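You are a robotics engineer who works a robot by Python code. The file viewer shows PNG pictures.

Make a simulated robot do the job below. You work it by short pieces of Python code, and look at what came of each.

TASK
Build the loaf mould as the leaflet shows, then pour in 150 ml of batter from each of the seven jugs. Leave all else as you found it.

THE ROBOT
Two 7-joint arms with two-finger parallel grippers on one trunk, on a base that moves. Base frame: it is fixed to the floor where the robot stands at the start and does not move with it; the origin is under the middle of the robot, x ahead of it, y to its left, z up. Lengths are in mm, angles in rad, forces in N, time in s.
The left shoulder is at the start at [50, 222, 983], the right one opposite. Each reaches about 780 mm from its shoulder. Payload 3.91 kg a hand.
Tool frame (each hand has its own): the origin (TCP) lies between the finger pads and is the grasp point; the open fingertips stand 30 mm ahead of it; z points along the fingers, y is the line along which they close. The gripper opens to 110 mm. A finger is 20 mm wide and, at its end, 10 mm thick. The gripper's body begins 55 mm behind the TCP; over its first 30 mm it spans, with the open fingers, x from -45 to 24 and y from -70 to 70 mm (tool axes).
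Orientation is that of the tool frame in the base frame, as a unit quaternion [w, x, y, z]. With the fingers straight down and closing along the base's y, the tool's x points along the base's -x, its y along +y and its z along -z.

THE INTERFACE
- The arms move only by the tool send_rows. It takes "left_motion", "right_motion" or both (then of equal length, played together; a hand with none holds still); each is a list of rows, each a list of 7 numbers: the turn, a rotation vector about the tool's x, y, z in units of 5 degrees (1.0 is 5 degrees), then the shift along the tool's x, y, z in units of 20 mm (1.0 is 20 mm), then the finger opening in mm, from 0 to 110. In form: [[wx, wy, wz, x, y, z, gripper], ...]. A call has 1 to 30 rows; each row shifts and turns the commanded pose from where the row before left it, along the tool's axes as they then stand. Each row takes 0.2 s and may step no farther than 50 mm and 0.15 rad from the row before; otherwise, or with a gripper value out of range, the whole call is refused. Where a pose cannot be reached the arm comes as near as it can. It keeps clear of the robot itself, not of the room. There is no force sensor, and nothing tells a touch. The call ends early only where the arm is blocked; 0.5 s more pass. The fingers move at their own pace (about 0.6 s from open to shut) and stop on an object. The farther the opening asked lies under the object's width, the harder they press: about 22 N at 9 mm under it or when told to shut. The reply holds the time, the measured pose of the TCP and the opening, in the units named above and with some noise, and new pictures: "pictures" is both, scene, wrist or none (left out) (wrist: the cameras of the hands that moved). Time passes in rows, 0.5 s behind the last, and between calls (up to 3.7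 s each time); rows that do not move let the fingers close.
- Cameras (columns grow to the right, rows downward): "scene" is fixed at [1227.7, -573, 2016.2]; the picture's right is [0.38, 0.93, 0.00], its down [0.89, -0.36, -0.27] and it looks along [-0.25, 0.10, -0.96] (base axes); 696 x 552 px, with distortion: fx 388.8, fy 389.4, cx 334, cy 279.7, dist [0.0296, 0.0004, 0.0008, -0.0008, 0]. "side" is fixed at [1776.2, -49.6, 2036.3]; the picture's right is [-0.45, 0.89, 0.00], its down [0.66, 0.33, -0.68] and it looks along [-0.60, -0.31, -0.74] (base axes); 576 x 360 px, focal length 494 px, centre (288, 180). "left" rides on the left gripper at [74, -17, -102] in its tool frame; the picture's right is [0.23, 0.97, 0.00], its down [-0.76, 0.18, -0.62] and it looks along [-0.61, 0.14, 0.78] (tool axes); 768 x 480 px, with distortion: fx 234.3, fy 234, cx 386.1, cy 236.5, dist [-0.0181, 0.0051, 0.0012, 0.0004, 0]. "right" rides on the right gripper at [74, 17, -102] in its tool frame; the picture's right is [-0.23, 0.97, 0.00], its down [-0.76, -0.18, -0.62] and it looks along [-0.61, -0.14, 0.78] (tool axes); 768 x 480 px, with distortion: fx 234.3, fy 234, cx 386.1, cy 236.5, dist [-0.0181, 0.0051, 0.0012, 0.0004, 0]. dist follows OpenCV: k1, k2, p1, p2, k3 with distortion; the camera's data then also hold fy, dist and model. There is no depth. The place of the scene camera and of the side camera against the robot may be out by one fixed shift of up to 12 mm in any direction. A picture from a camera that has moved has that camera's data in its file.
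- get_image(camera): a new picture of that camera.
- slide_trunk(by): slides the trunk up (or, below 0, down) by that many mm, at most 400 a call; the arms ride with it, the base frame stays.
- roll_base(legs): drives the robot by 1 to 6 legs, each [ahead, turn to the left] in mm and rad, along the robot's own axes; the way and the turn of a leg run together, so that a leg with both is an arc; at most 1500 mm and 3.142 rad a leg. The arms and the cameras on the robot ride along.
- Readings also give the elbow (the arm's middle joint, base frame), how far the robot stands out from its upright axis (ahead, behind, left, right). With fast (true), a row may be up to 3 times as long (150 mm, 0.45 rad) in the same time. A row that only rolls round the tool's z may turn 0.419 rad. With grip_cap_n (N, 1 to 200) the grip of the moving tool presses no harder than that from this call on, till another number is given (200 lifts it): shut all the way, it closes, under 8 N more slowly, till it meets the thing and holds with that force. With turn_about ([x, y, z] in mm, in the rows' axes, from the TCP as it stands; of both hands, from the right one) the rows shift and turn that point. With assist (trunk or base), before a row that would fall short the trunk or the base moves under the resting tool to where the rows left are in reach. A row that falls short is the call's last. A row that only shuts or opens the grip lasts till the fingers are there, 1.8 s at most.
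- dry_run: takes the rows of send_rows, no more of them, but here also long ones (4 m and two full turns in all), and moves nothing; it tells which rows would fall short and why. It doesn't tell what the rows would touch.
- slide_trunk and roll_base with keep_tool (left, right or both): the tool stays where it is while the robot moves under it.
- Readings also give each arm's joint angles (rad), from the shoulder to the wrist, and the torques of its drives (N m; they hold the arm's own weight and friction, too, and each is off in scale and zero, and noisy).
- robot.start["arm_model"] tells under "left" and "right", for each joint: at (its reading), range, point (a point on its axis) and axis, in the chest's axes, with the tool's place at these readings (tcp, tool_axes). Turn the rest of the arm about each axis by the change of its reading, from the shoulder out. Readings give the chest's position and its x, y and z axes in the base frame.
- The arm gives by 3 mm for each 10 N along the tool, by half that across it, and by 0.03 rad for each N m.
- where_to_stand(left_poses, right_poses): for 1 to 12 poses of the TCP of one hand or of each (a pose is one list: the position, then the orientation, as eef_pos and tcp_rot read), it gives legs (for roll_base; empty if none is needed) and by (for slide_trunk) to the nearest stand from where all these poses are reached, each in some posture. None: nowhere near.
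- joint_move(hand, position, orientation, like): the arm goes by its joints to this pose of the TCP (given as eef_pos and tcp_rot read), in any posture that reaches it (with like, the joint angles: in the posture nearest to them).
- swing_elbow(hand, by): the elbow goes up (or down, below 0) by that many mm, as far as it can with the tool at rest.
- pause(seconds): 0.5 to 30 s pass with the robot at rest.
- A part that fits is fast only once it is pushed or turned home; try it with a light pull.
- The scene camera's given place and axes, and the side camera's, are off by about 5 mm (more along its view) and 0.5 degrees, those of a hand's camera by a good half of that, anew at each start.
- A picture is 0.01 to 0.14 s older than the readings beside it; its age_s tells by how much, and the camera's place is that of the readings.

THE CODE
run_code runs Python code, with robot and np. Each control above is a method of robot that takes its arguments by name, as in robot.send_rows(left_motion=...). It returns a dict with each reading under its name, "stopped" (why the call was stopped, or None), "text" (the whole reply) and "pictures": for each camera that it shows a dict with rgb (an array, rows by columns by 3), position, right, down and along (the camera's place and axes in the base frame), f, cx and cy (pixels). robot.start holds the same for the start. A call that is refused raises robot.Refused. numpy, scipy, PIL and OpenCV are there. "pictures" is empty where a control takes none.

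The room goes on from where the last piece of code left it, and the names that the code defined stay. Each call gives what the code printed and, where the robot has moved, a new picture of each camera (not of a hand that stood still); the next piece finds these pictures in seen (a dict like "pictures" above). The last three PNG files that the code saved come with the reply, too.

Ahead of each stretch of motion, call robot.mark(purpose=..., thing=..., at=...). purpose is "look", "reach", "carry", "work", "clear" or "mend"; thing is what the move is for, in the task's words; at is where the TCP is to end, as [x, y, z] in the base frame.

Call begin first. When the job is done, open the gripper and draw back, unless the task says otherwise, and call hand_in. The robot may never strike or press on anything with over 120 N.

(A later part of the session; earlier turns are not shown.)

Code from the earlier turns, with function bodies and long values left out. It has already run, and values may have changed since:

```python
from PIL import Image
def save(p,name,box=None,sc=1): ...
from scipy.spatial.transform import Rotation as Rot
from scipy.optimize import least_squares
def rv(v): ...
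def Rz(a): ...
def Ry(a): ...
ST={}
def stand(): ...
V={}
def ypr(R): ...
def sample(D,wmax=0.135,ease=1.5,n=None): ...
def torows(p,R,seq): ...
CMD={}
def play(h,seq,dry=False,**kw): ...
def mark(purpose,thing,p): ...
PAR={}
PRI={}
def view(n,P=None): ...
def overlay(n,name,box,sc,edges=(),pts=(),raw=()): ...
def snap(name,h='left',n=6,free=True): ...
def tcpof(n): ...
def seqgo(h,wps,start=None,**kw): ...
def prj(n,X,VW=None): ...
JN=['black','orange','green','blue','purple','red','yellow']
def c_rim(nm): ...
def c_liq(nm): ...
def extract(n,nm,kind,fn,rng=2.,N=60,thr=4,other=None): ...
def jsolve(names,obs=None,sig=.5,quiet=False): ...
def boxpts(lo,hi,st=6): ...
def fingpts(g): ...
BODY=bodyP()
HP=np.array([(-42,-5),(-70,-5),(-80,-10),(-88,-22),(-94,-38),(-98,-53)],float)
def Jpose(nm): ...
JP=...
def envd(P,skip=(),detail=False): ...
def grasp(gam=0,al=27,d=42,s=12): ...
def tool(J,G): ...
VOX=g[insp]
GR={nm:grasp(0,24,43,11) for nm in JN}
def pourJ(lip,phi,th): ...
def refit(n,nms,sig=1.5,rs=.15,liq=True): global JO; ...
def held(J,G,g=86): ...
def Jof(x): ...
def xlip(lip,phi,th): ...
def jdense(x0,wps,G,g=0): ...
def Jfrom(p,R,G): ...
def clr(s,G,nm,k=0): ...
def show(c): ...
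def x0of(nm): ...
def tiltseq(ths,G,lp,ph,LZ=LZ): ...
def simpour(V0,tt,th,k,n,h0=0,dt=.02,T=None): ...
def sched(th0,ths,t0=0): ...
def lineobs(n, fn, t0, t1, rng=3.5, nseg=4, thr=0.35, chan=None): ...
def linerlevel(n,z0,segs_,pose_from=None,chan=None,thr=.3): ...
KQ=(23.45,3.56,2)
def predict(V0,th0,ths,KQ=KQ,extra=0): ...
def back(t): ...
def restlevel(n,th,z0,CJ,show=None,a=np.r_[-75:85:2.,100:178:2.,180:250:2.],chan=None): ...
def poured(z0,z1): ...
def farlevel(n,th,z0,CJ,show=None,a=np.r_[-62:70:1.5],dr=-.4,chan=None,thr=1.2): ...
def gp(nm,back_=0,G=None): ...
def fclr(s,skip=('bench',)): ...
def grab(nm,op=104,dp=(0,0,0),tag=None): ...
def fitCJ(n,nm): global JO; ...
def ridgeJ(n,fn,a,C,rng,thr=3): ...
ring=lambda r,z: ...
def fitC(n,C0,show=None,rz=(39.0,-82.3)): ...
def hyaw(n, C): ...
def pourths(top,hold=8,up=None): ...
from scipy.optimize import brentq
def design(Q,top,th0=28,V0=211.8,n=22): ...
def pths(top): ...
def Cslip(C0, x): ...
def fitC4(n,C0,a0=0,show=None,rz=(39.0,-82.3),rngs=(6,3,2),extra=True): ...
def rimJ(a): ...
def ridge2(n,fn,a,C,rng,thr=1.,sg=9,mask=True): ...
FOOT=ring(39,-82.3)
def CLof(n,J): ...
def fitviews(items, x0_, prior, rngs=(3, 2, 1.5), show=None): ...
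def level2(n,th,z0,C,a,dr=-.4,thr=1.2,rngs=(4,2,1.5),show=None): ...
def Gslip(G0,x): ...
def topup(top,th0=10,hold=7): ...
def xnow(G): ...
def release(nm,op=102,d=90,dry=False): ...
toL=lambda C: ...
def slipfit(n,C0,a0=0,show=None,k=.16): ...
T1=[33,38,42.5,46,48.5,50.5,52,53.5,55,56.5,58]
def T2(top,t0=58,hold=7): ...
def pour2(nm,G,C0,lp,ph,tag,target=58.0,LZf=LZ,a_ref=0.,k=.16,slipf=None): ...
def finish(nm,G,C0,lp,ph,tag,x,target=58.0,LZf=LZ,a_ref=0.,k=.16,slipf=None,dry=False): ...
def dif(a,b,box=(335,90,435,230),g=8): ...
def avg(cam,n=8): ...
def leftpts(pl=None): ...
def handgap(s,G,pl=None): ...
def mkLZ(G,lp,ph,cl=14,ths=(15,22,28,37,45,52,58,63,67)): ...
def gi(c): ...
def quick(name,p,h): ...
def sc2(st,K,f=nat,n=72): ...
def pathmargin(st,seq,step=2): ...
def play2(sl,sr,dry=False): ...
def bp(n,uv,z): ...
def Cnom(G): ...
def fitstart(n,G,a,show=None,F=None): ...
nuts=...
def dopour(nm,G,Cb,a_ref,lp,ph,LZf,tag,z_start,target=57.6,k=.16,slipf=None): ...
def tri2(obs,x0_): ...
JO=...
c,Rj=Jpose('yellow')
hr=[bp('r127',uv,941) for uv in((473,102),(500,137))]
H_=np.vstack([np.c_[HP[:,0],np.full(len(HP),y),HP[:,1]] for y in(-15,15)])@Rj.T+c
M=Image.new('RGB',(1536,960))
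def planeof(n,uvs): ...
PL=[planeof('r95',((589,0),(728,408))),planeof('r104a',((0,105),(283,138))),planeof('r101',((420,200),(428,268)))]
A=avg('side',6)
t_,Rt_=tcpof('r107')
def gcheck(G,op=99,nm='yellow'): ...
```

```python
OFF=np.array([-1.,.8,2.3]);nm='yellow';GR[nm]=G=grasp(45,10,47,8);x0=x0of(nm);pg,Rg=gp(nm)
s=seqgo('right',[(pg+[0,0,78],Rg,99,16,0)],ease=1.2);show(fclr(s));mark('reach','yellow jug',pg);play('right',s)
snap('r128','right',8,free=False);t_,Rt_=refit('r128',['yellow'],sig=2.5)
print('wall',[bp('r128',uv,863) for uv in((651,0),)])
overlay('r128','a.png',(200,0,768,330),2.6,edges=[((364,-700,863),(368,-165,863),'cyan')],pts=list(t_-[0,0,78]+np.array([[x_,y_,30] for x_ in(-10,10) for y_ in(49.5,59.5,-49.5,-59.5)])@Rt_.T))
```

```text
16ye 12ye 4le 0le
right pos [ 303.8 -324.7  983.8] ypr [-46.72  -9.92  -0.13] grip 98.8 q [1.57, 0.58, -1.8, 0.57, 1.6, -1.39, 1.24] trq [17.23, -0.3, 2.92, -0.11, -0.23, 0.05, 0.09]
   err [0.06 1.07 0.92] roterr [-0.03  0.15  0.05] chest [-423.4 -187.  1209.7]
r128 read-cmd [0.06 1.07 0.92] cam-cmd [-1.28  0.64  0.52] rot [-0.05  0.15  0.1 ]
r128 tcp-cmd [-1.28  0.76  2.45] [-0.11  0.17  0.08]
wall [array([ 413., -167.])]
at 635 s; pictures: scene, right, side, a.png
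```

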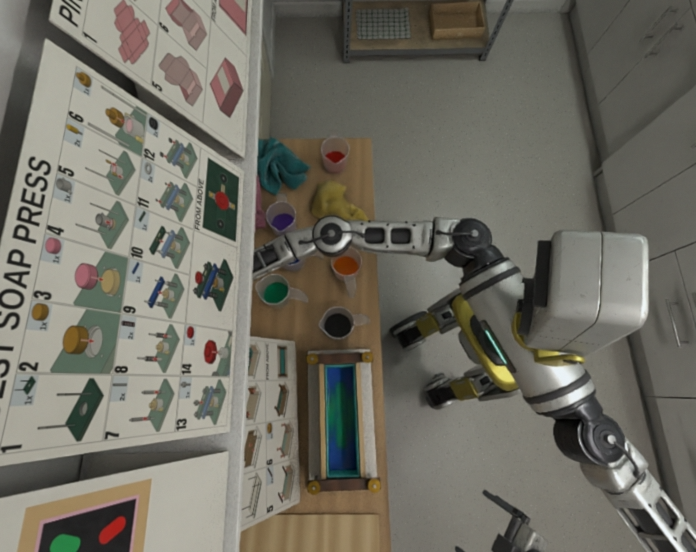

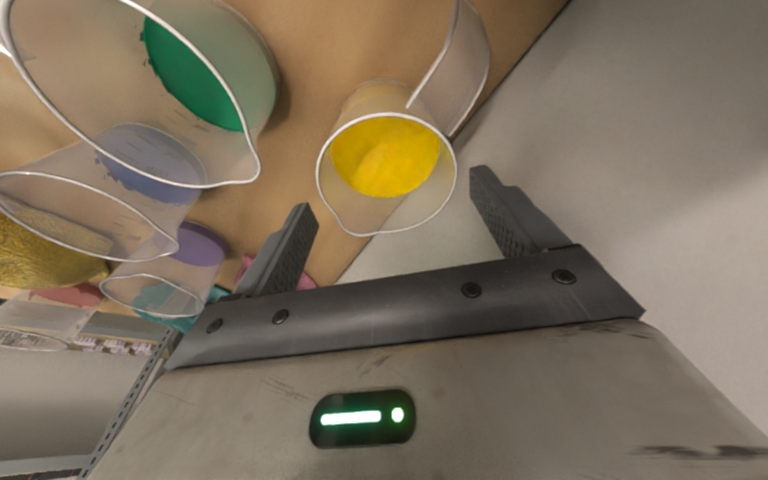

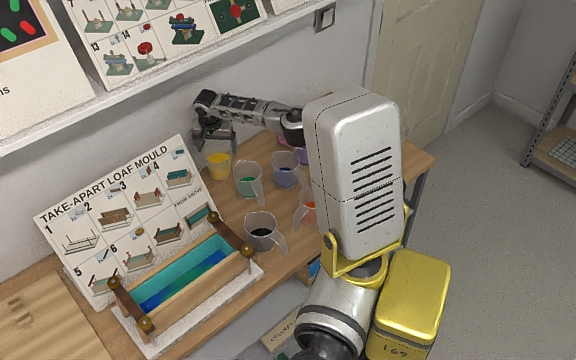

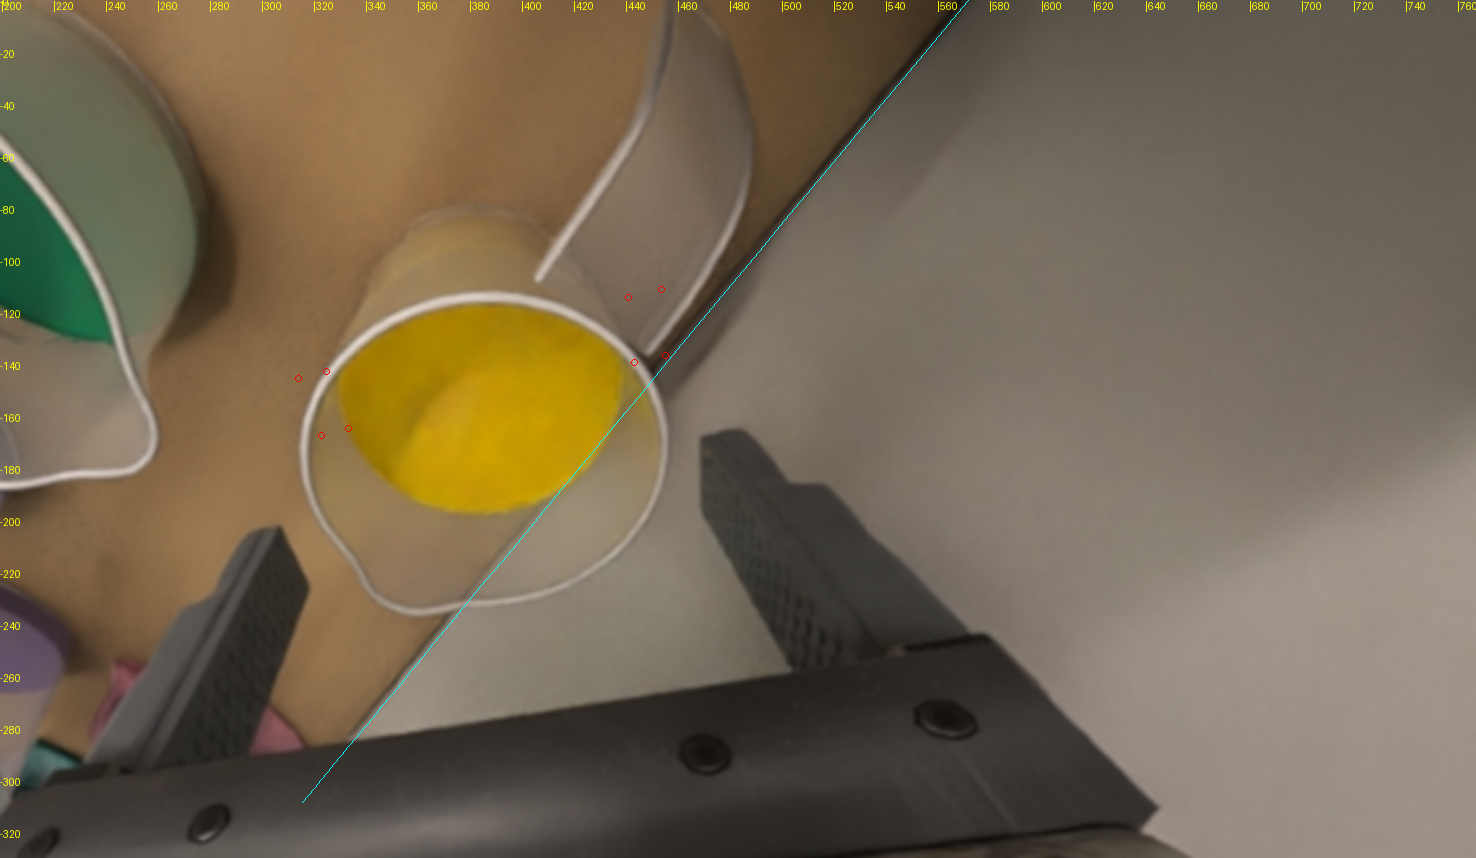

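```python
s=seqgo('right',[(pg,Rg,99,18,0)],ease=1.4);play('right',s+[(pg,Rg,99),(pg,Rg,0),(pg,Rg,0)])
snap('r129','right',8,free=False)
# work in a frame turned with the grasp: the jug is round
GAM=45;toA=lambda C:(Rz(-GAM)@C[0],Rz(-GAM)@C[1]);fromA=lambda C:(Rz(GAM)@C[0],Rz(GAM)@C[1])
GA=toA(G);print(GA[0],ypr(GA[1]))
tl=np.mean([ypr(q[1])[1] for q in V['r129']['three'][:2]]);a_ref=.47-(tl+10.06);print(a_ref)
FY=[(ring(43.8,0),np.r_[100:262:3.]),(FOOT,np.r_[115:205:3.])]
Cb=fitstart('r129',GA,a_ref,'a.png',FY)
zf=level2('r129',0,-38.8,toL(Cb),np.r_[-50:70:1.5]);print(zf,level2('r129',0,-38.8,toL(Cb),np.r_[125:200:1.5],thr=.6));z_start=zf[0]
```

```text
right pos [ 304.3 -326.4  905.3] ypr [-46.7  -10.04  -0.15] grip 88.0 q [1.41, 0.49, -1.75, 0.38, 1.59, -1.27, 1.17] trq [16.97, -0.02, 1.92, -0.54, -0.16, -0.11, 0.02]
   err [ 0.56 -0.56  0.42] roterr [-0.13  0.08  0.07] chest [-423.8 -186.7 1202.5]
r129 read-cmd [ 0.56 -0.56  0.42] cam-cmd [0.36 0.39 0.12] rot [-0.13  0.11  0.1 ]
[ -1.39  -0.   -39.12] [  0. -10.  -0.]
0.43100082428880104
['r129'] [ 1.12  0.46 -0.03] med 0.19 [35, 30]
(np.float64(-38.14), 80) (np.float64(-38.61), 50)
at 637 s; pictures: scene, right, side, a.png
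```

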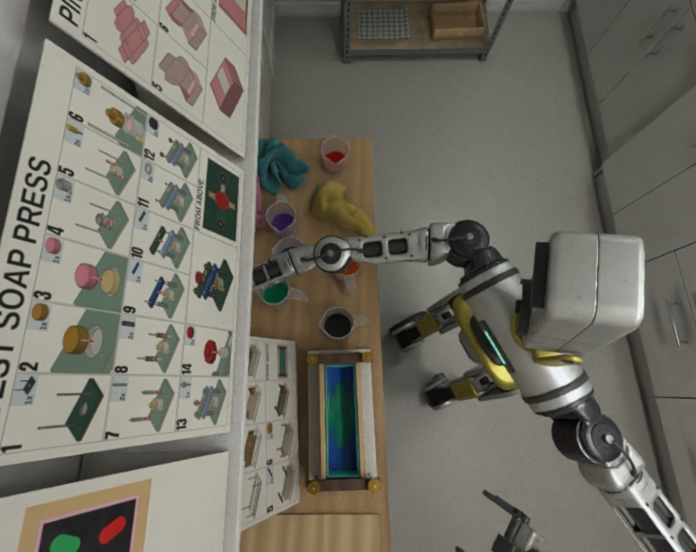

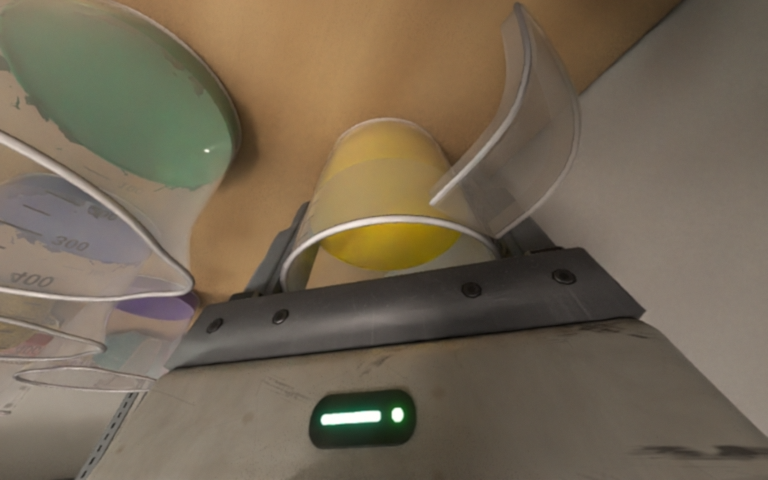

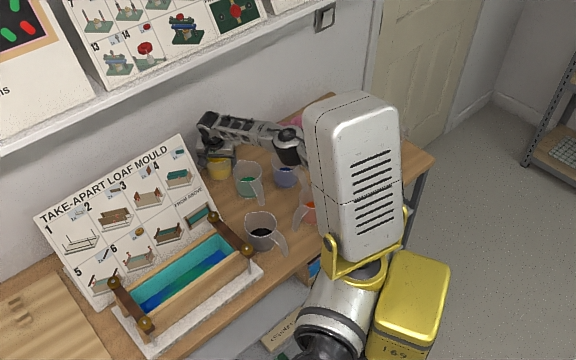

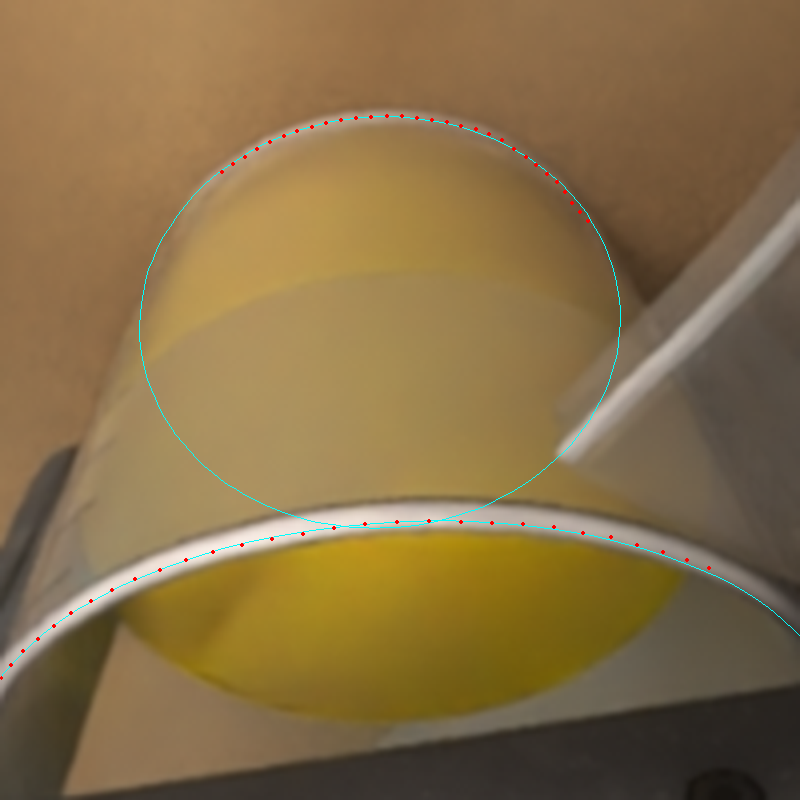

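```python
lp=(0,-10);ph=-90;LZy=mkLZ(G,lp,ph)
def clr2(s,G):
    o=[]
    for x in s:
        P=held(Jfrom(x[0],x[1],G),G,88);D=envd(P,('yellow','bench'),True);D['wall']+=4
        nrm=np.array([-267,0,166])/np.hypot(267,166);d=(P-[114,0,863])@nrm
        D['leaf']=np.sqrt(np.clip(d,0,None)**2+np.clip(-204-P[:,1],0,None)**2+np.clip(P[:,2]-1140,0,None)**2).min()
        k=min(D,key=D.get);o.append((round(D[k],1),k))
    return o
wps=[(x0+[-8,-8,50,0,0],16,25),(x0+[-20,-20,125,0,0],22,40),(np.r_[150,-335,1095,-91,0],38,60),(np.r_[30,-220,1135,-90,2],42,70),(np.r_[0,-20,1122,-90,12],40,40),(xlip(np.r_[lp,LZy(32)],ph,32),24,0)]
s=sample(jdense(x0,wps,G),wmax=.125,ease=2.5);c_=clr2(s,G);print(len(s));show(c_);show(clr(s,G,nm));print(pathmargin(stand(),s))
sp=tiltseq(T1+T2(66.8),G,lp,ph,LZy);print(pathmargin(stand(),sp,4),min(handgap(sp+s,G)));show(clr2(sp,G))
print(robot.dry_run(right_motion=torows(*CMD['right'],s[1::2]+[s[-1]]+sp[1:18:2]))['text'])
```

```text
[np.float64(1064.0), np.float64(1057.0), np.float64(1051.0), np.float64(1040.0), np.float64(1032.0), np.float64(1025.0), np.float64(1019.0), np.float64(1014.0), np.float64(1009.0)]
25
4le 5le 8le 11le 16le 21gr 26gr 42le 39le 38le 52le 60bl 60bl 60or 45mo 41mo 38mo 35mo 50mo 57mo 48mo 35mo 23mo 16mo 14mo
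0le 1le 4le 7le 10le 13le 18le 27le 35le 32le 31le 57le 60bl 60or 45mo 41mo 38mo 35mo 50mo 57mo 48mo 35mo 23mo 16mo 14mo
[0.45, 0.59, 0.64, 0.6, 0.55, 0.48, 0.45, 0.5, 0.59, 0.55, 0.51, 0.46, 0.5, 0.5]
[0.5, 0.6, 0.65, 0.6, 0.59, 0.59, 0.57, 0.5, 0.5] 186
14mo 14mo 13mo 13mo 13mo 13mo 13mo 13mo 13mo 13mo 13mo 13mo 13mo 13mo 13mo 13mo 13mo 13mo 13mo 13mo 13mo 13mo 13mo 13mo 13mo 14mo 14mo 14mo 14mo 14mo
every row is in reach
at 637 s; pictures: scene, side
```

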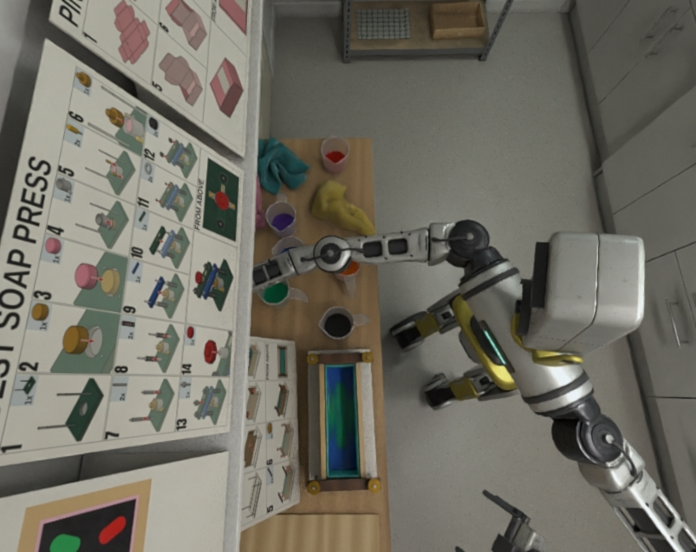

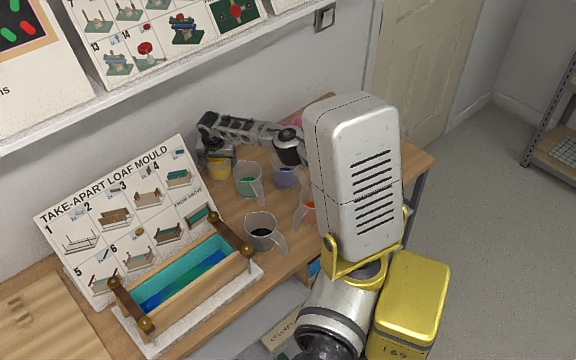

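```python
mark('carry','yellow jug',s[-1][0]);play('right',s)
snap('r130','right',8,free=False);snap('l130','left',4,free=False)
def slipY(n,C0,a0=0,show=None,k=.62):
    f=lambda y:np.r_[y[0]+y[3]*k,y[1],y[2],y[3]]
    x=fitviews([(n,lambda y:Cslip(C0,f(y)),FY)],[0,0,0,a0],lambda y:y[:3]/.3,rngs=(6,3,1.5),show=show);return f(x)
x=slipY('r130',Cb,show='a.png')
overlay('r130','b.png',(0,0,768,300),2,pts=[np.array(q) for q in nuts])
```

```text
right pos [   0.4   55.  1039.7] ypr [-44.39  12.63  22.76] grip 88.0 q [1.66, 0.29, -1.66, 1.61, 1.43, -1.11, 2.62] trq [15.79, -0.56, 7.51, -0.15, -0.26, 0.45, 0.0]
   err [ 0.4  -0.41  0.67] roterr [-0.01 -0.24  0.  ] chest [-423.4 -187.5 1204. ]
r130 read-cmd [ 0.4  -0.41  0.67] cam-cmd [-0.69  0.89 -0.61] rot [-0.09 -0.2  -0.05]
l130 read-cmd [-0.16  0.15 -0.1 ] cam-cmd [ 1.2  -0.28  1.25] rot [0.01 0.12 0.02]
['r130'] [ 0.49 -0.75 -0.7  -2.55] med 0.14 [44, 26]
at 643 s; pictures: scene, right, side, a.png, b.png
```

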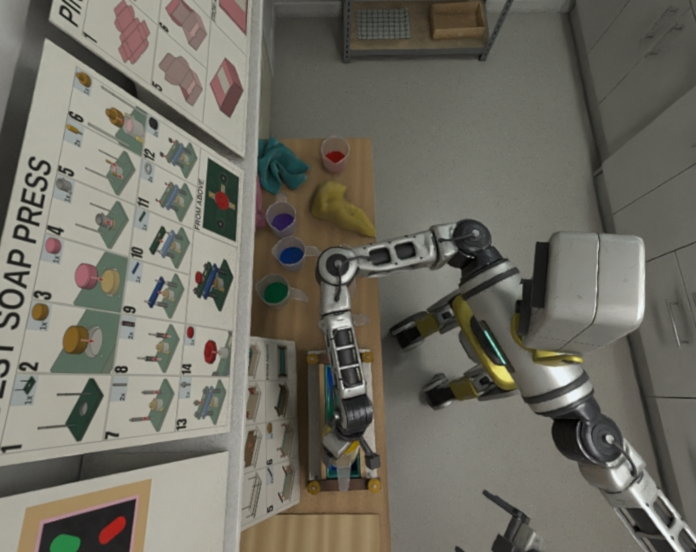

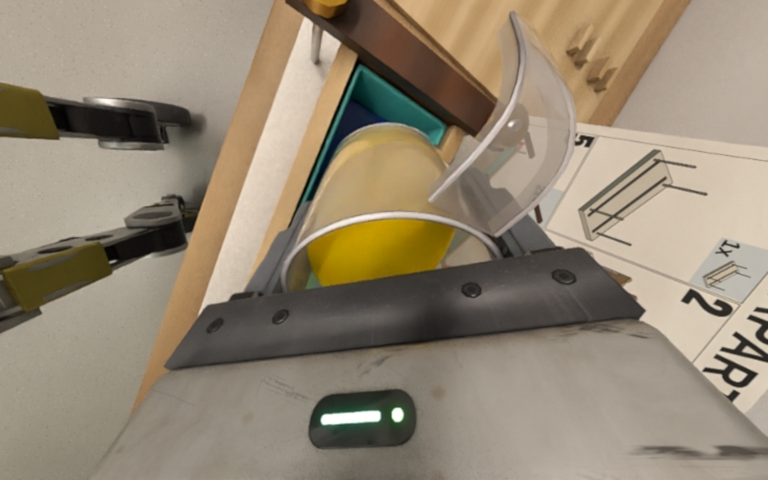

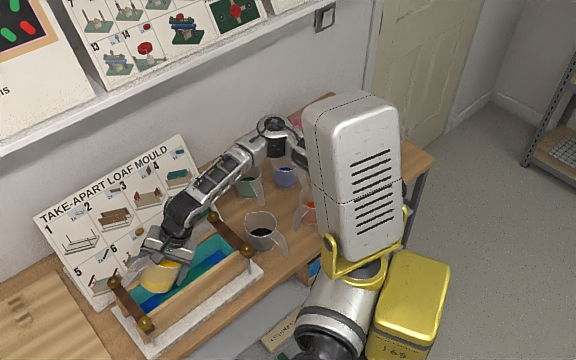

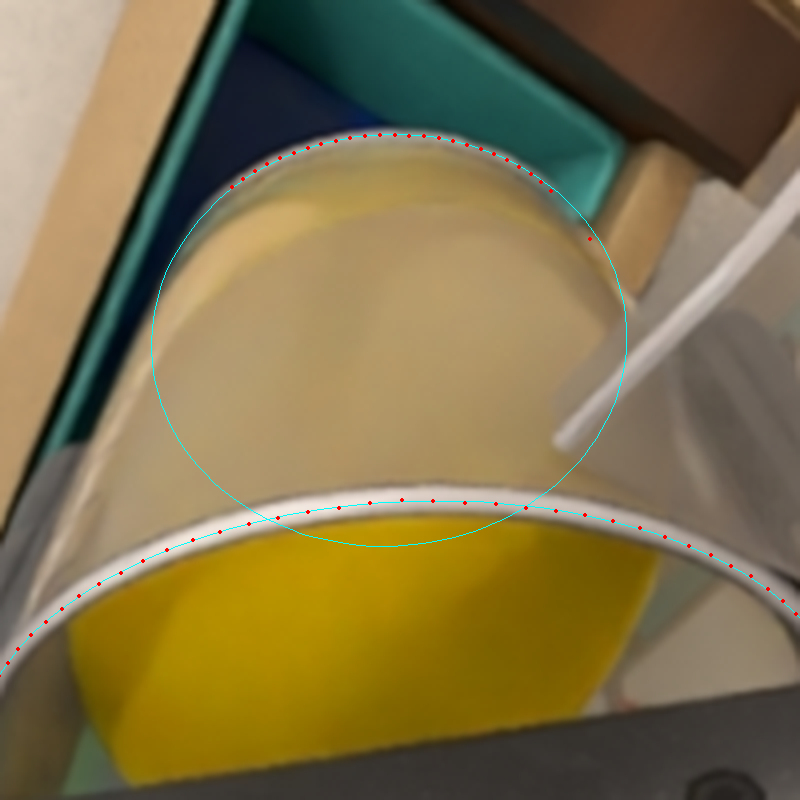

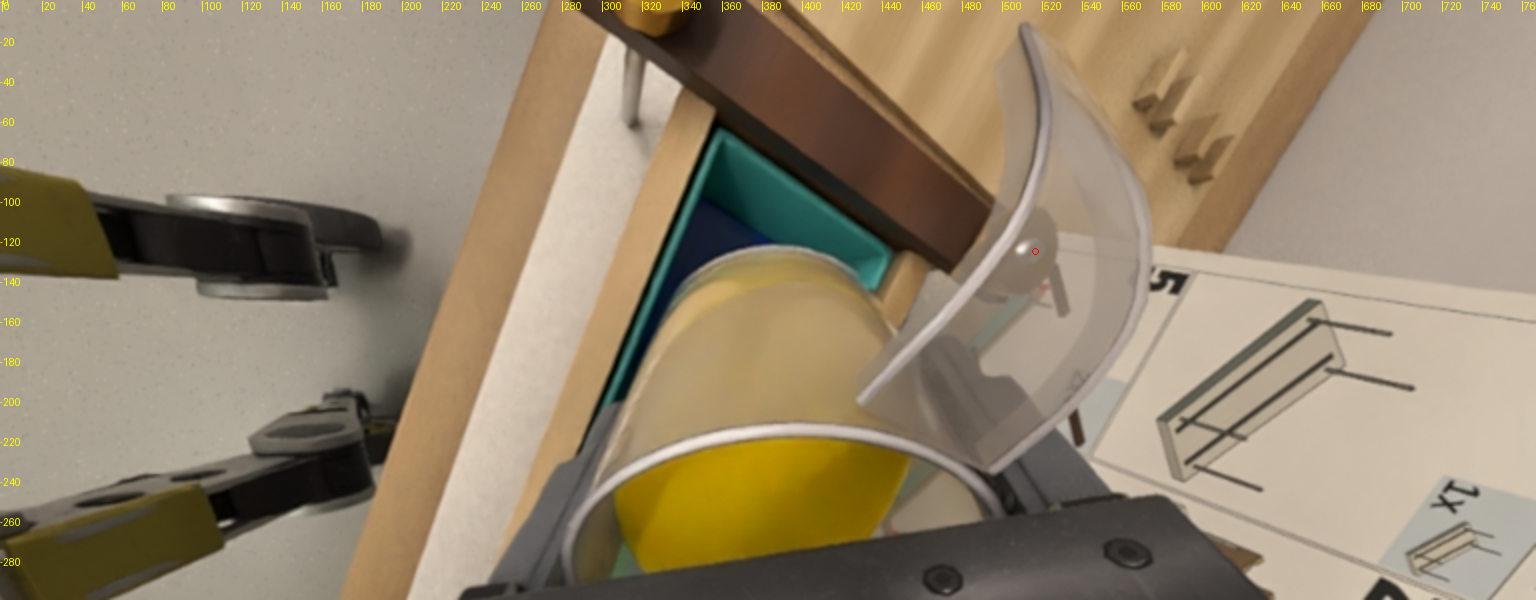

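```python
def C6(C0,x):
    piv=np.array([0,0,-40.]);Rr=rv(np.radians(x[3:6])).T;return Rr@(C0[0]-piv)+piv+x[:3],Rr@C0[1]
FY=[(ring(43.8,0),np.r_[90:268:3.]),(FOOT,np.r_[125:235:3.])]
Cb=fitstart('r129',GA,a_ref,None,FY)
for n in('r129','r130'):
    x6=fitviews([(n,lambda y:C6(Cb,np.r_[y,0]),FY)],[0,0,0,0,-2.5*(n=='r130')],lambda y:np.r_[y[:3]/[3,.7,.7],y[3]/2],rngs=(5,3,1.5))
x=slipY('r130',Cb,a0=-2.5,k=.45)
print(VOX.shape,VOX.min(0),VOX.max(0))
VX=VOX[np.random.default_rng(0).choice(len(VOX),60000,replace=False)];DV=len(VOX)*.125/1000/len(VX)
RIMI=rimJ(np.r_[-180:180:1.]);RIMI[:,:2]*=(1-.85/np.linalg.norm(RIMI[:,:2],axis=1))[:,None]
def liq(up,V_):
    d=VX@up;k=int(V_/DV);i=np.argpartition(d,k);lev=d[i[k]];r=RIMI@up;return VX[i[:k]].mean(0),lev-r.min(),np.argmin(r)-180
def upof(th,dl=0): t=np.radians(th);return Rz(dl)@np.array([-np.sin(t),0,np.cos(t)])
def padT(up,V_,gam,pz,mj=.06):
    c,_,_=liq(up,V_);ax=Rz(gam)@[0,1,0];pv=np.array([0,0,pz]);return float(-(np.cross(c-pv,-up)*V_/1000+np.cross(np.array([-8,0,-48.])-pv,-up)*mj)@ax*9.81/1000)
for mj in(.05,.09):
    print('green',[(t,v,round(padT(upof(t),v,0,-23,mj),4)) for t,v in((28,212),(40,212),(44,205),(48,195),(54,150),(66,60))])
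    up=Rz(45)@Ry(x[3]).T@Rz(-45)@upof(32);print('yellow now',np.degrees(np.arccos(up[2])),np.degrees(np.arctan2(-up[1],-up[0])),[round(padT(up,212,45,pz,mj),4) for pz in(-2,-10,-15)])
    for dl in(0,-10,-15,-20): print('  dl',dl,[(t,v,round(padT(upof(t,dl),v,45,-10,mj),4),round(liq(upof(t,dl),v)[1],1),liq(upof(t,dl),v)[2]) for t,v in((45,205),(54,140),(66,60))])
```

```text
['r129'] [ 1.15  0.37 -0.1 ] med 0.18 [36, 31]
['r129'] [ 0.95 -0.7  -1.99 -0.18 -0.61] med 0.13 [41, 33]
['r130'] [-0.89 -0.56 -1.01 -0.4  -2.66] med 0.1 [43, 28]
['r130'] [ 0.42 -0.97 -1.33 -2.78] med 0.16 [43, 33]
(3433342, 3) [-42.75 -42.75 -81.55] [51.75 42.75 -0.05]
green [(28, 212, 0.0335), (40, 212, 0.0407), (44, 205, 0.041), (48, 195, 0.0403), (54, 150, 0.0352), (66, 60, 0.0245)]
yellow now 30.094649860227783 -3.355469627335783 [0.0412, 0.0344, 0.0301]
  dl 0 [(45, 205, 0.0453, np.float64(7.2), np.int64(0)), (54, 140, 0.0379, np.float64(8.2), np.int64(0)), (66, 60, 0.0264, np.float64(7.2), np.int64(0))]
  dl -10 [(45, 205, 0.0369, np.float64(7.0), np.int64(-2)), (54, 140, 0.0311, np.float64(7.8), np.int64(-2)), (66, 60, 0.0216, np.float64(6.7), np.int64(-2))]
  dl -15 [(45, 205, 0.0324, np.float64(6.5), np.int64(-4)), (54, 140, 0.0273, np.float64(7.2), np.int64(-4)), (66, 60, 0.0191, np.float64(6.0), np.int64(-4))]
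  dl -20 [(45, 205, 0.0277, np.float64(5.8), np.int64(-5)), (54, 140, 0.0234, np.float64(6.4), np.int64(-5)), (66, 60, 0.0163, np.float64(5.1), np.int64(-5))]
green [(28, 212, 0.0409), (40, 212, 0.0494), (44, 205, 0.05), (48, 195, 0.0496), (54, 150, 0.045), (66, 60, 0.0348)]
yellow now 30.094649860227783 -3.355469627335783 [0.0491, 0.0412, 0.0363]
  dl 0 [(45, 205, 0.0543, np.float64(7.2), np.int64(0)), (54, 140, 0.0478, np.float64(8.2), np.int64(0)), (66, 60, 0.0369, np.float64(7.2), np.int64(0))]
  dl -10 [(45, 205, 0.0445, np.float64(7.0), np.int64(-2)), (54, 140, 0.0393, np.float64(7.8), np.int64(-2)), (66, 60, 0.0303, np.float64(6.7), np.int64(-2))]
  dl -15 [(45, 205, 0.0393, np.float64(6.5), np.int64(-4)), (54, 140, 0.0347, np.float64(7.2), np.int64(-4)), (66, 60, 0.0268, np.float64(6.0), np.int64(-4))]
  dl -20 [(45, 205, 0.0337, np.float64(5.8), np.int64(-5)), (54, 140, 0.0298, np.float64(6.4), np.int64(-5)), (66, 60, 0.0229, np.float64(5.1), np.int64(-5))]
at 643 s; pictures: none, as the robot has not moved
```

```python
DL=-14.;toV=lambda C:(Rz(GAM-DL)@C[0],Rz(GAM-DL)@C[1])   # aligned frame -> frame whose x is the way of tilt
xy=np.array([-1.0,-.3,0,-2.7])
Gv=lambda x:toV(Cslip(GA,x))
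def heldV(p,R,Gv_):
    c,Rv=Jfrom(p,R,Gv_);Rj=Rv@Rz(-DL);return np.vstack([c+JP@Rj.T,p+OFF+np.vstack([BODY,fingpts(88)])@R.T]),c,Rj
lpv=(-9,-10);ths_=(15,22,28,37,45,52,58,63,69)
def lipzV(t,cl=14):
    for z in np.arange(995,1100,1.):
        p,R=tool(pourJ(np.r_[lpv,z],-90,t),Gv(xy))
        if envd(heldV(p-OFF,R,Gv(xy))[0],JN)[0]>=cl: return z
zs=[lipzV(t) for t in ths_];print(zs);LZv=lambda t:np.interp(t,ths_,zs)
dlt=[(t,liq(upof(t),v)[1]-liq(upof(t,DL),v)[1]) for t,v in((42,212),(48,195),(54,150),(60,100),(67,58))];print(dlt)
eq=lambda t:t+.35-np.interp(t,[d[0] for d in dlt],[d[1] for d in dlt])/1.05
YA=[33,37,40.5,43.5,45.5,46.5];YB=list(np.linspace(47.3,58,16))
def YC(top,t0=58): return [min(top,t) for t in np.r_[t0+1.1:top+1.09:1.1]]+[top]*7+back(top)
allt=YA+[46.5]*8+YB+[58]*8+YC(68)
tt,thh=sched(30,[eq(t) for t in allt]);ts,Vv,_=simpour(211.8,tt,thh,*KQ,T=tt[-1]+.5,dt=.025);print('end',Vv[-1],'peak',(-np.diff(Vv)/.025).max())
print([(round(t,1),round(np.interp(tt[i+1],ts,Vv)),round(liq(upof(t,DL),np.interp(tt[i+1],ts,Vv))[1],1),round(padT(upof(t,DL),np.interp(tt[i+1],ts,Vv),45,-2,.05),3)) for i,t in enumerate(allt) if i%4==1])
sp=tiltseq(YA+YB+YC(68),Gv(xy),lpv,-90,LZv)
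# ease in from the present pose
def blend(sp,n=3):
    p0,R0=CMD['right'];c,Rv=Jfrom(p0,R0,Gv(xy));pa,Ra,_=tiltseq([30],Gv(xy),lpv,-90,LZv)[0];dp=p0-pa;dr=Rot.from_matrix(R0@Ra.T).as_rotvec()
    return [(p+dp*max(0,1-(i+1)/n),rv(dr*max(0,1-(i+1)/n))@R,g) for i,(p,R,g) in enumerate(sp)]
sp=blend(sp,4)
show([envd(heldV(p,R,Gv(xy))[0],JN) for p,R,g in sp])
o=[]
for p,R,g in sp[::4]:
    _,c,Rj=heldV(p,R,Gv(xy));Q=RIMI@Rj.T+c;o.append(Q[np.argmin(Q[:,2])].round())
print(o);print(np.round([np.degrees(Rot.from_matrix(a[1].T@b[1]).magnitude()) for a,b in zip([CMD['right']]+sp[:-1],sp)],1))
print(robot.dry_run(right_motion=torows(*CMD['right'],sp[::2]))['text'])
```

```text
[np.float64(1066.0), np.float64(1060.0), np.float64(1055.0), np.float64(1045.0), np.float64(1037.0), np.float64(1030.0), np.float64(1024.0), np.float64(1019.0), np.float64(1012.0)]
[(42, np.float64(0.60894406098231)), (48, np.float64(0.7858325427607724)), (54, np.float64(0.9010169533266961)), (60, np.float64(0.9830229496575029)), (67, np.float64(0.9862601291756832))]
end 53.377705542607536 peak 29.485142163125033
[(37, 212, np.float64(-0.9), 0.037), (46.5, 209, np.float64(8.7), 0.042), (46.5, 200, np.float64(7.6), 0.041), (46.5, 196, np.float64(7.0), 0.04), (np.float64(49.4), 187, np.float64(9.1), 0.04), (np.float64(52.3), 171, np.float64(9.9), 0.038), (np.float64(55.1), 151, np.float64(10.1), 0.036), (np.float64(58.0), 130, np.float64(10.0), 0.034), (58, 117, np.float64(8.1), 0.032), (58, 111, np.float64(7.2), 0.031), (np.float64(62.4), 100, np.float64(9.7), 0.03), (np.float64(66.8), 78, np.float64(10.2), 0.026), (68, 61, np.float64(8.2), 0.024), (68, 55, np.float64(7.0), 0.023), (47.5, 53, np.float64(-15.5), 0.019), (17.9, 53, np.float64(-51.4), 0.009)]
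14mo 14mo 14mo 15mo 14mo 14mo 14mo 14mo 14mo 14mo 14mo 14mo 14mo 14mo 14mo 14mo 14mo 14mo 14mo 14mo 14mo 14mo 14mo 14mo 14mo 14mo 14mo 14mo 14mo 14mo 14mo 14mo 14mo 14mo 14mo 14mo 14mo 14mo 14mo 14mo 14mo 14mo 14mo 14mo 14mo 14mo 14mo
[array([  -2.,   -9., 1046.]), array([   1.,   -8., 1038.]), array([   1.,   -9., 1035.]), array([   1.,   -9., 1032.]), array([   1.,   -9., 1029.]), array([   1.,   -9., 1026.]), array([   1.,   -9., 1022.]), array([   1.,   -9., 1018.]), array([   1.,   -9., 1015.]), array([   1.,   -9., 1015.]), array([   1.,   -9., 1028.]), array([   1.,   -8., 1059.])]
[4.6 5.3 4.9 4.6 2.  1.  0.8 0.7 0.7 0.7 0.7 0.7 0.7 0.7 0.7 0.7 0.7 0.7 0.7 0.7 0.7 0.7 1.1 1.1 1.1 1.1 1.1 1.1 1.1 1.1 1.1 0.1 0.  0.  0.  0.  0.  0.  0.
 5.  7.5 8.  8.  8.  7.5 6.1 2.9]
every row is in reach
at 643 s; pictures: scene, side
```

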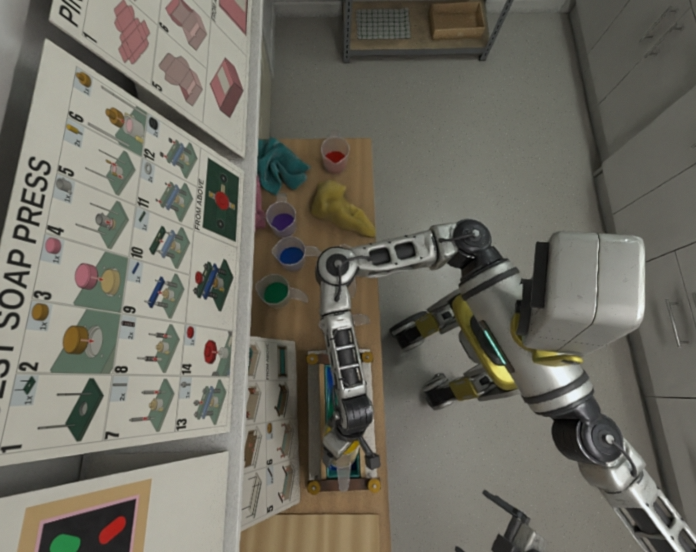

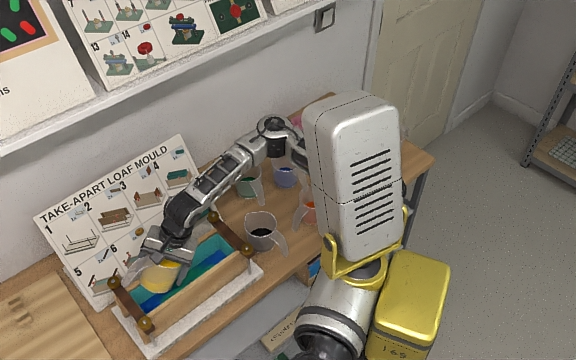

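```python
x130=slipY('r130',Cb,a0=-2.7,k=.5)
mark('work','yellow jug',sp[-1][0]);play('right',sp[:len(YA+YB)]);t1_=ST['time']
quick('r131a',gi('right'),'right');pS=gi('side')
x=slipY('r131a',Cb,a0=-3,k=.5);d_=x[3]-x130[3];print('more slip',d_)
assert -6<d_<1
xy2=xy+np.array([.5*d_,0,0,d_])*(d_<-.3);t0=58+.5*min(d_,0)
V1=predict(211.8,30,[eq(t)+.5*min(d_,0) for t in YA+YB],extra=1.6)[0]
top=brentq(lambda tp:predict(V1,eq(t0),[eq(t) for t in YC(tp,t0)])[0]-58.3,63,71,xtol=.01);print('V1',V1,'top',top,len(YC(top,t0)))
spC=tiltseq(YC(top,t0),Gv(xy2),lpv,-90,LZv);play('right',spC);print('gap',ST['time']-t1_-len(spC)*.2-.5)
snap('r131','right',10,free=False)
x=slipY('r131',Cb,a0=x[3],k=.5,show='b.png')
Cv=toV(toL(Cslip(Cb,x)));z=farlevel('r131',15,-68.3,Cv,'a.png',a=np.r_[5:115:1.5]);print(poured(-38.8,z-(z_start+38.5)),level2('r131',15,z,Cv,np.r_[200:270:1.5],thr=.6))
save(pS,'c.png',(110,200,270,330),7)
```

```text
['r130'] [ 0.56 -0.97 -1.33 -2.77] med 0.19 [43, 33]
right pos [  -9.8   50.8 1046.5] ypr [-23.97  21.36  51.35] grip 88.1 q [1.48, 0.56, -1.61, 1.9, 1.0, -0.65, 2.63] trq [14.65, -0.4, 7.6, 1.75, -0.26, 0.71, 0.01]
   err [0.39 0.13 0.08] roterr [-0.05 -0.09  0.03] chest [-423.4 -187.1 1201. ]
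['r131a'] [-0.06 -1.02 -0.82 -5.77] med 0.22 [45, 34]
more slip -3.0066530017599185
V1 120.39075044701974 top 67.14520635792876 25
right pos [ -11.5   50.3 1041.4] ypr [-30.96   3.49  13.02] grip 88.1 q [1.74, 0.18, -1.72, 1.48, 1.65, -1.25, 2.27] trq [14.97, -0.19, 6.33, -0.94, -0.08, 0.14, 0.02]
   err [-0.09 -1.44  1.31] roterr [ 0.16 -0.08  0.13] chest [-423.2 -187.  1202.3]
gap 2.1000000000000227
r131 read-cmd [-0.09 -1.44  1.31] cam-cmd [-0.85  0.02  0.67] rot [ 0.2  -0.05  0.1 ]
['r131'] [-0.32 -0.9  -0.65 -6.09] med 0.25 [45, 31]
r131 level on axis -69.13 n 69 med 0.20
152.77844874282565 (np.float64(-77.24), 40)
at 655 s; pictures: scene, right, side, b.png, a.png, c.png
```

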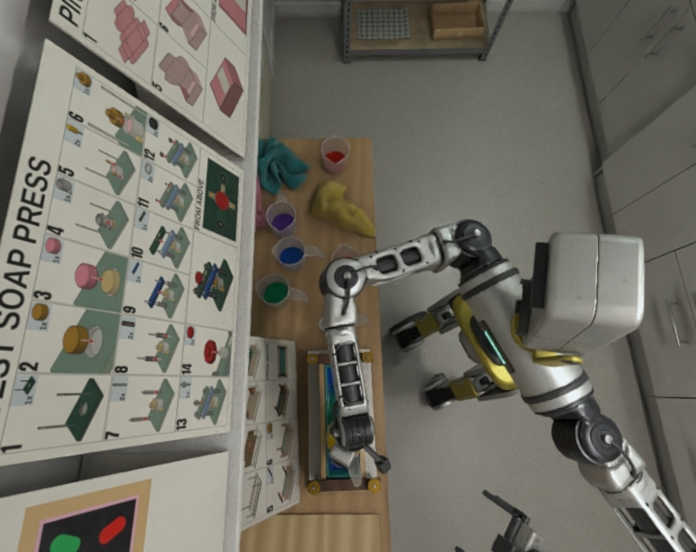

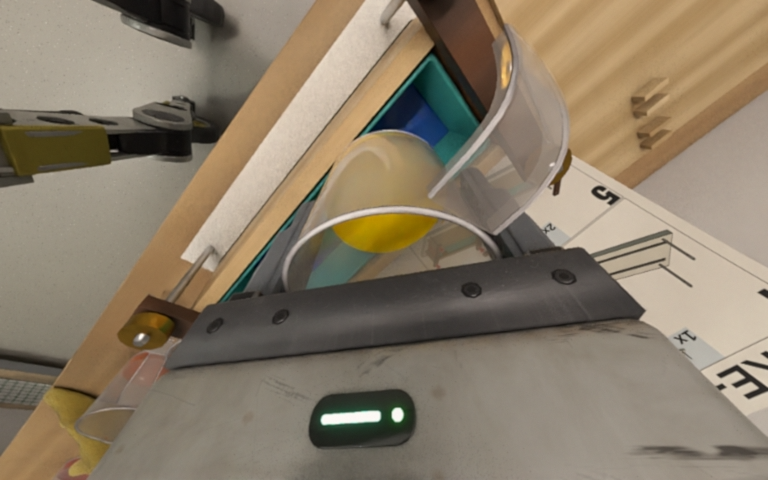

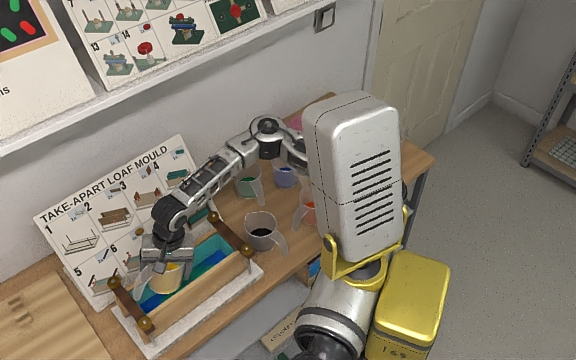

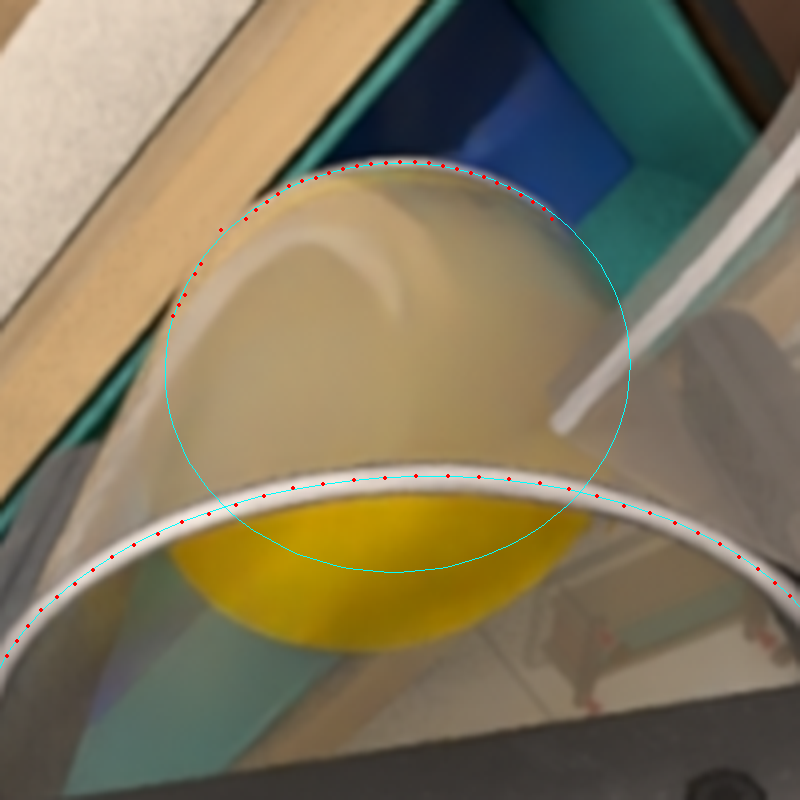

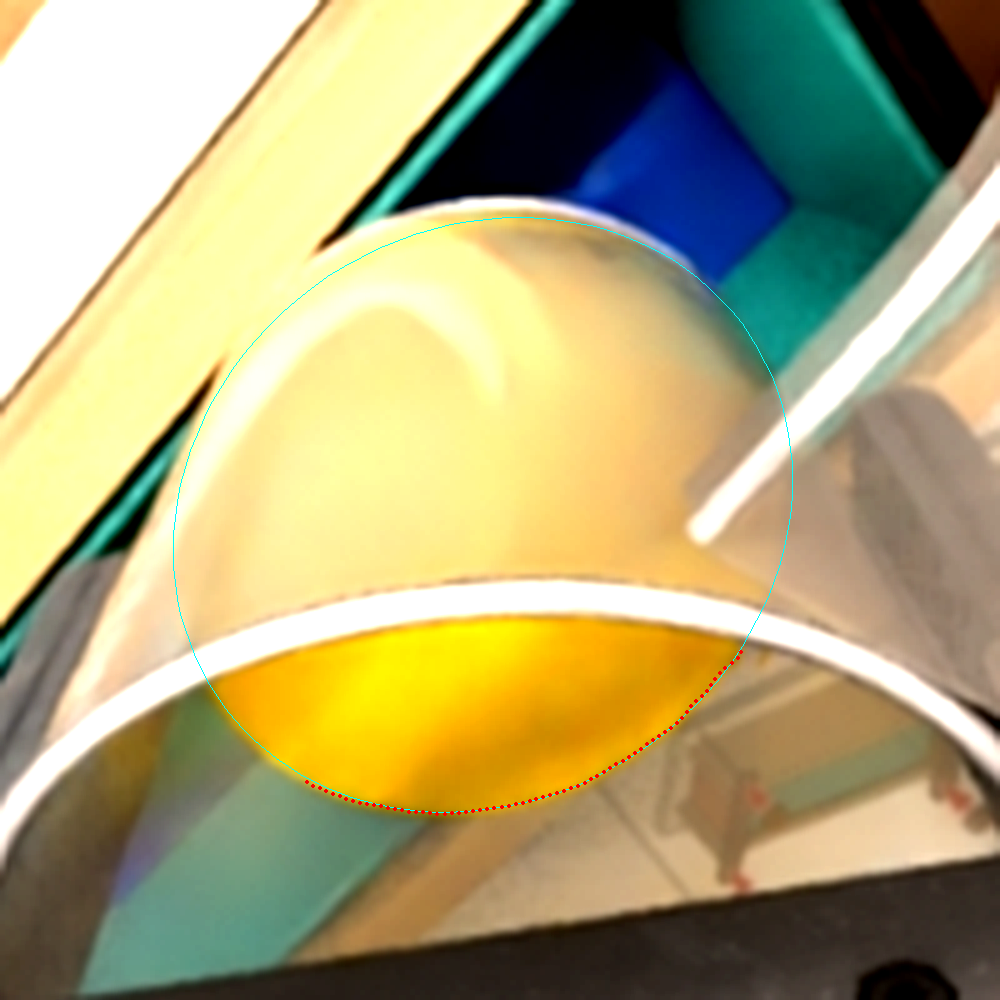

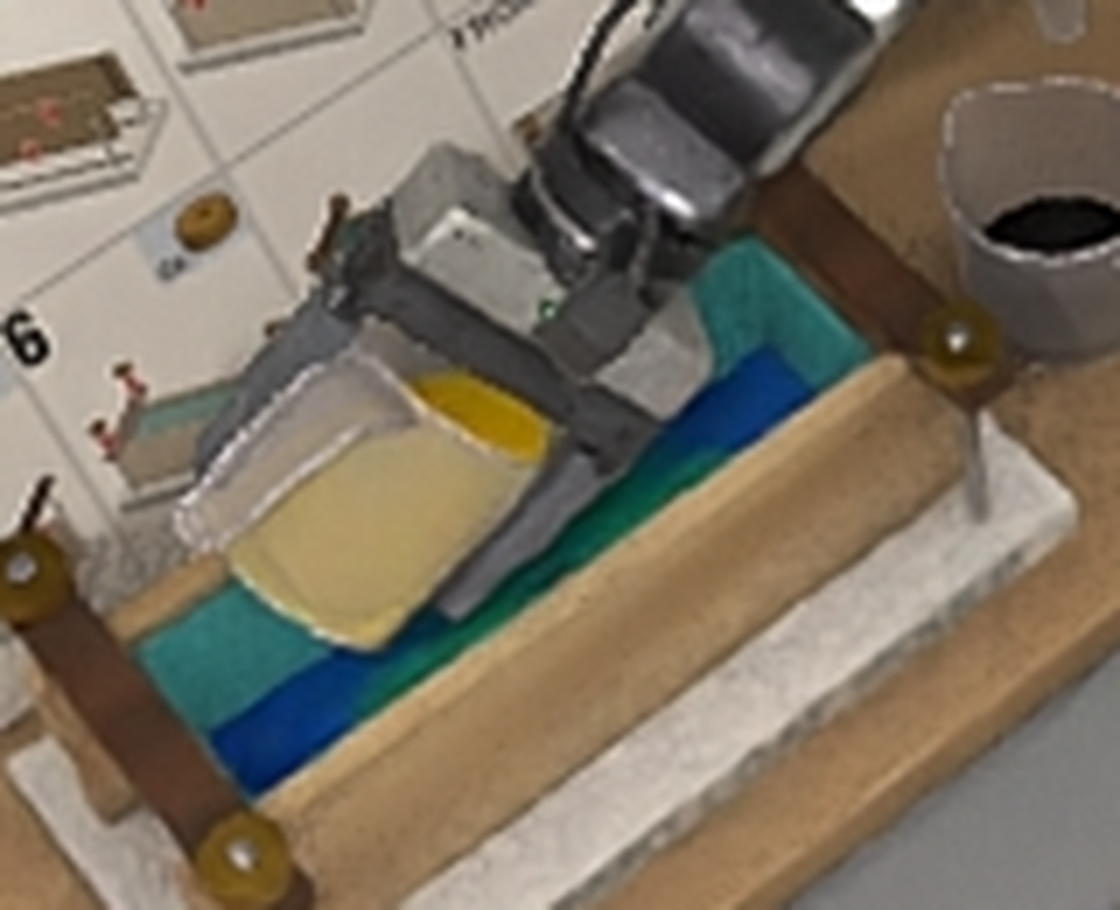

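```python
xb=np.array([-2.9,-.3,0,-5.9]);Gb=Gv(xb);Greal=fromA(Cslip(GA,xb));print(Greal[0],ypr(Greal[1]))
xs=xnow(Gb);print(xs)
xe=x0+[-7,-2,0,DL,0]
wps=[(np.r_[0,-10,1126,-92,6],28,40),(np.r_[30,-220,1135,-97,0],42,70),(np.r_[150,-338,1095,-104,0],40,60),(xe+[-13,-18,122,0,0],36,40),(xe+[-3,-5,50,0,0],22,20),(xe+[0,0,10,0,0],18,4),(xe+[0,0,-.5,0,0],7,0)]
s=sample(jdense(xs,wps,Gb),wmax=.135,ease=1.8);c_=clr2(s,Greal);print(len(s));show(c_)
print(robot.dry_run(right_motion=torows(*CMD['right'],s))['text'])
pe,Re=s[-1][:2]
for b in(0,20,40,60,80):
    P=pe+OFF+[0,0,b]+np.vstack([BODY,fingpts(99)])@Re.T;D=envd(P,('bench','yellow'),True);print(b,round(D['wall']+4,1),round(D['green'],1),round(envd(P-[0,4,0],('bench','yellow'),True)['leaf'],1))
```

```text
[ -2.75  -3.18 -38.98] [45.  -4.1  0. ]
[  -8.78   40.68 1079.59  -90.04   14.9 ]
24
19mo 35mo 53mo 60bl 48mo 38mo 41mo 41mo 50mo 60or 60bl 60bl 50le 39le 41le 38gr 23gr 18gr 14gr 12gr 12gr 12gr 11gr 11gr
every row is in reach
0 17.8 8.5 13.3
20 17.8 9.8 13.3
40 17.8 11.1 13.3
60 17.8 14.1 13.3
80 17.8 17.7 13.3
at 655 s; pictures: scene, side
```

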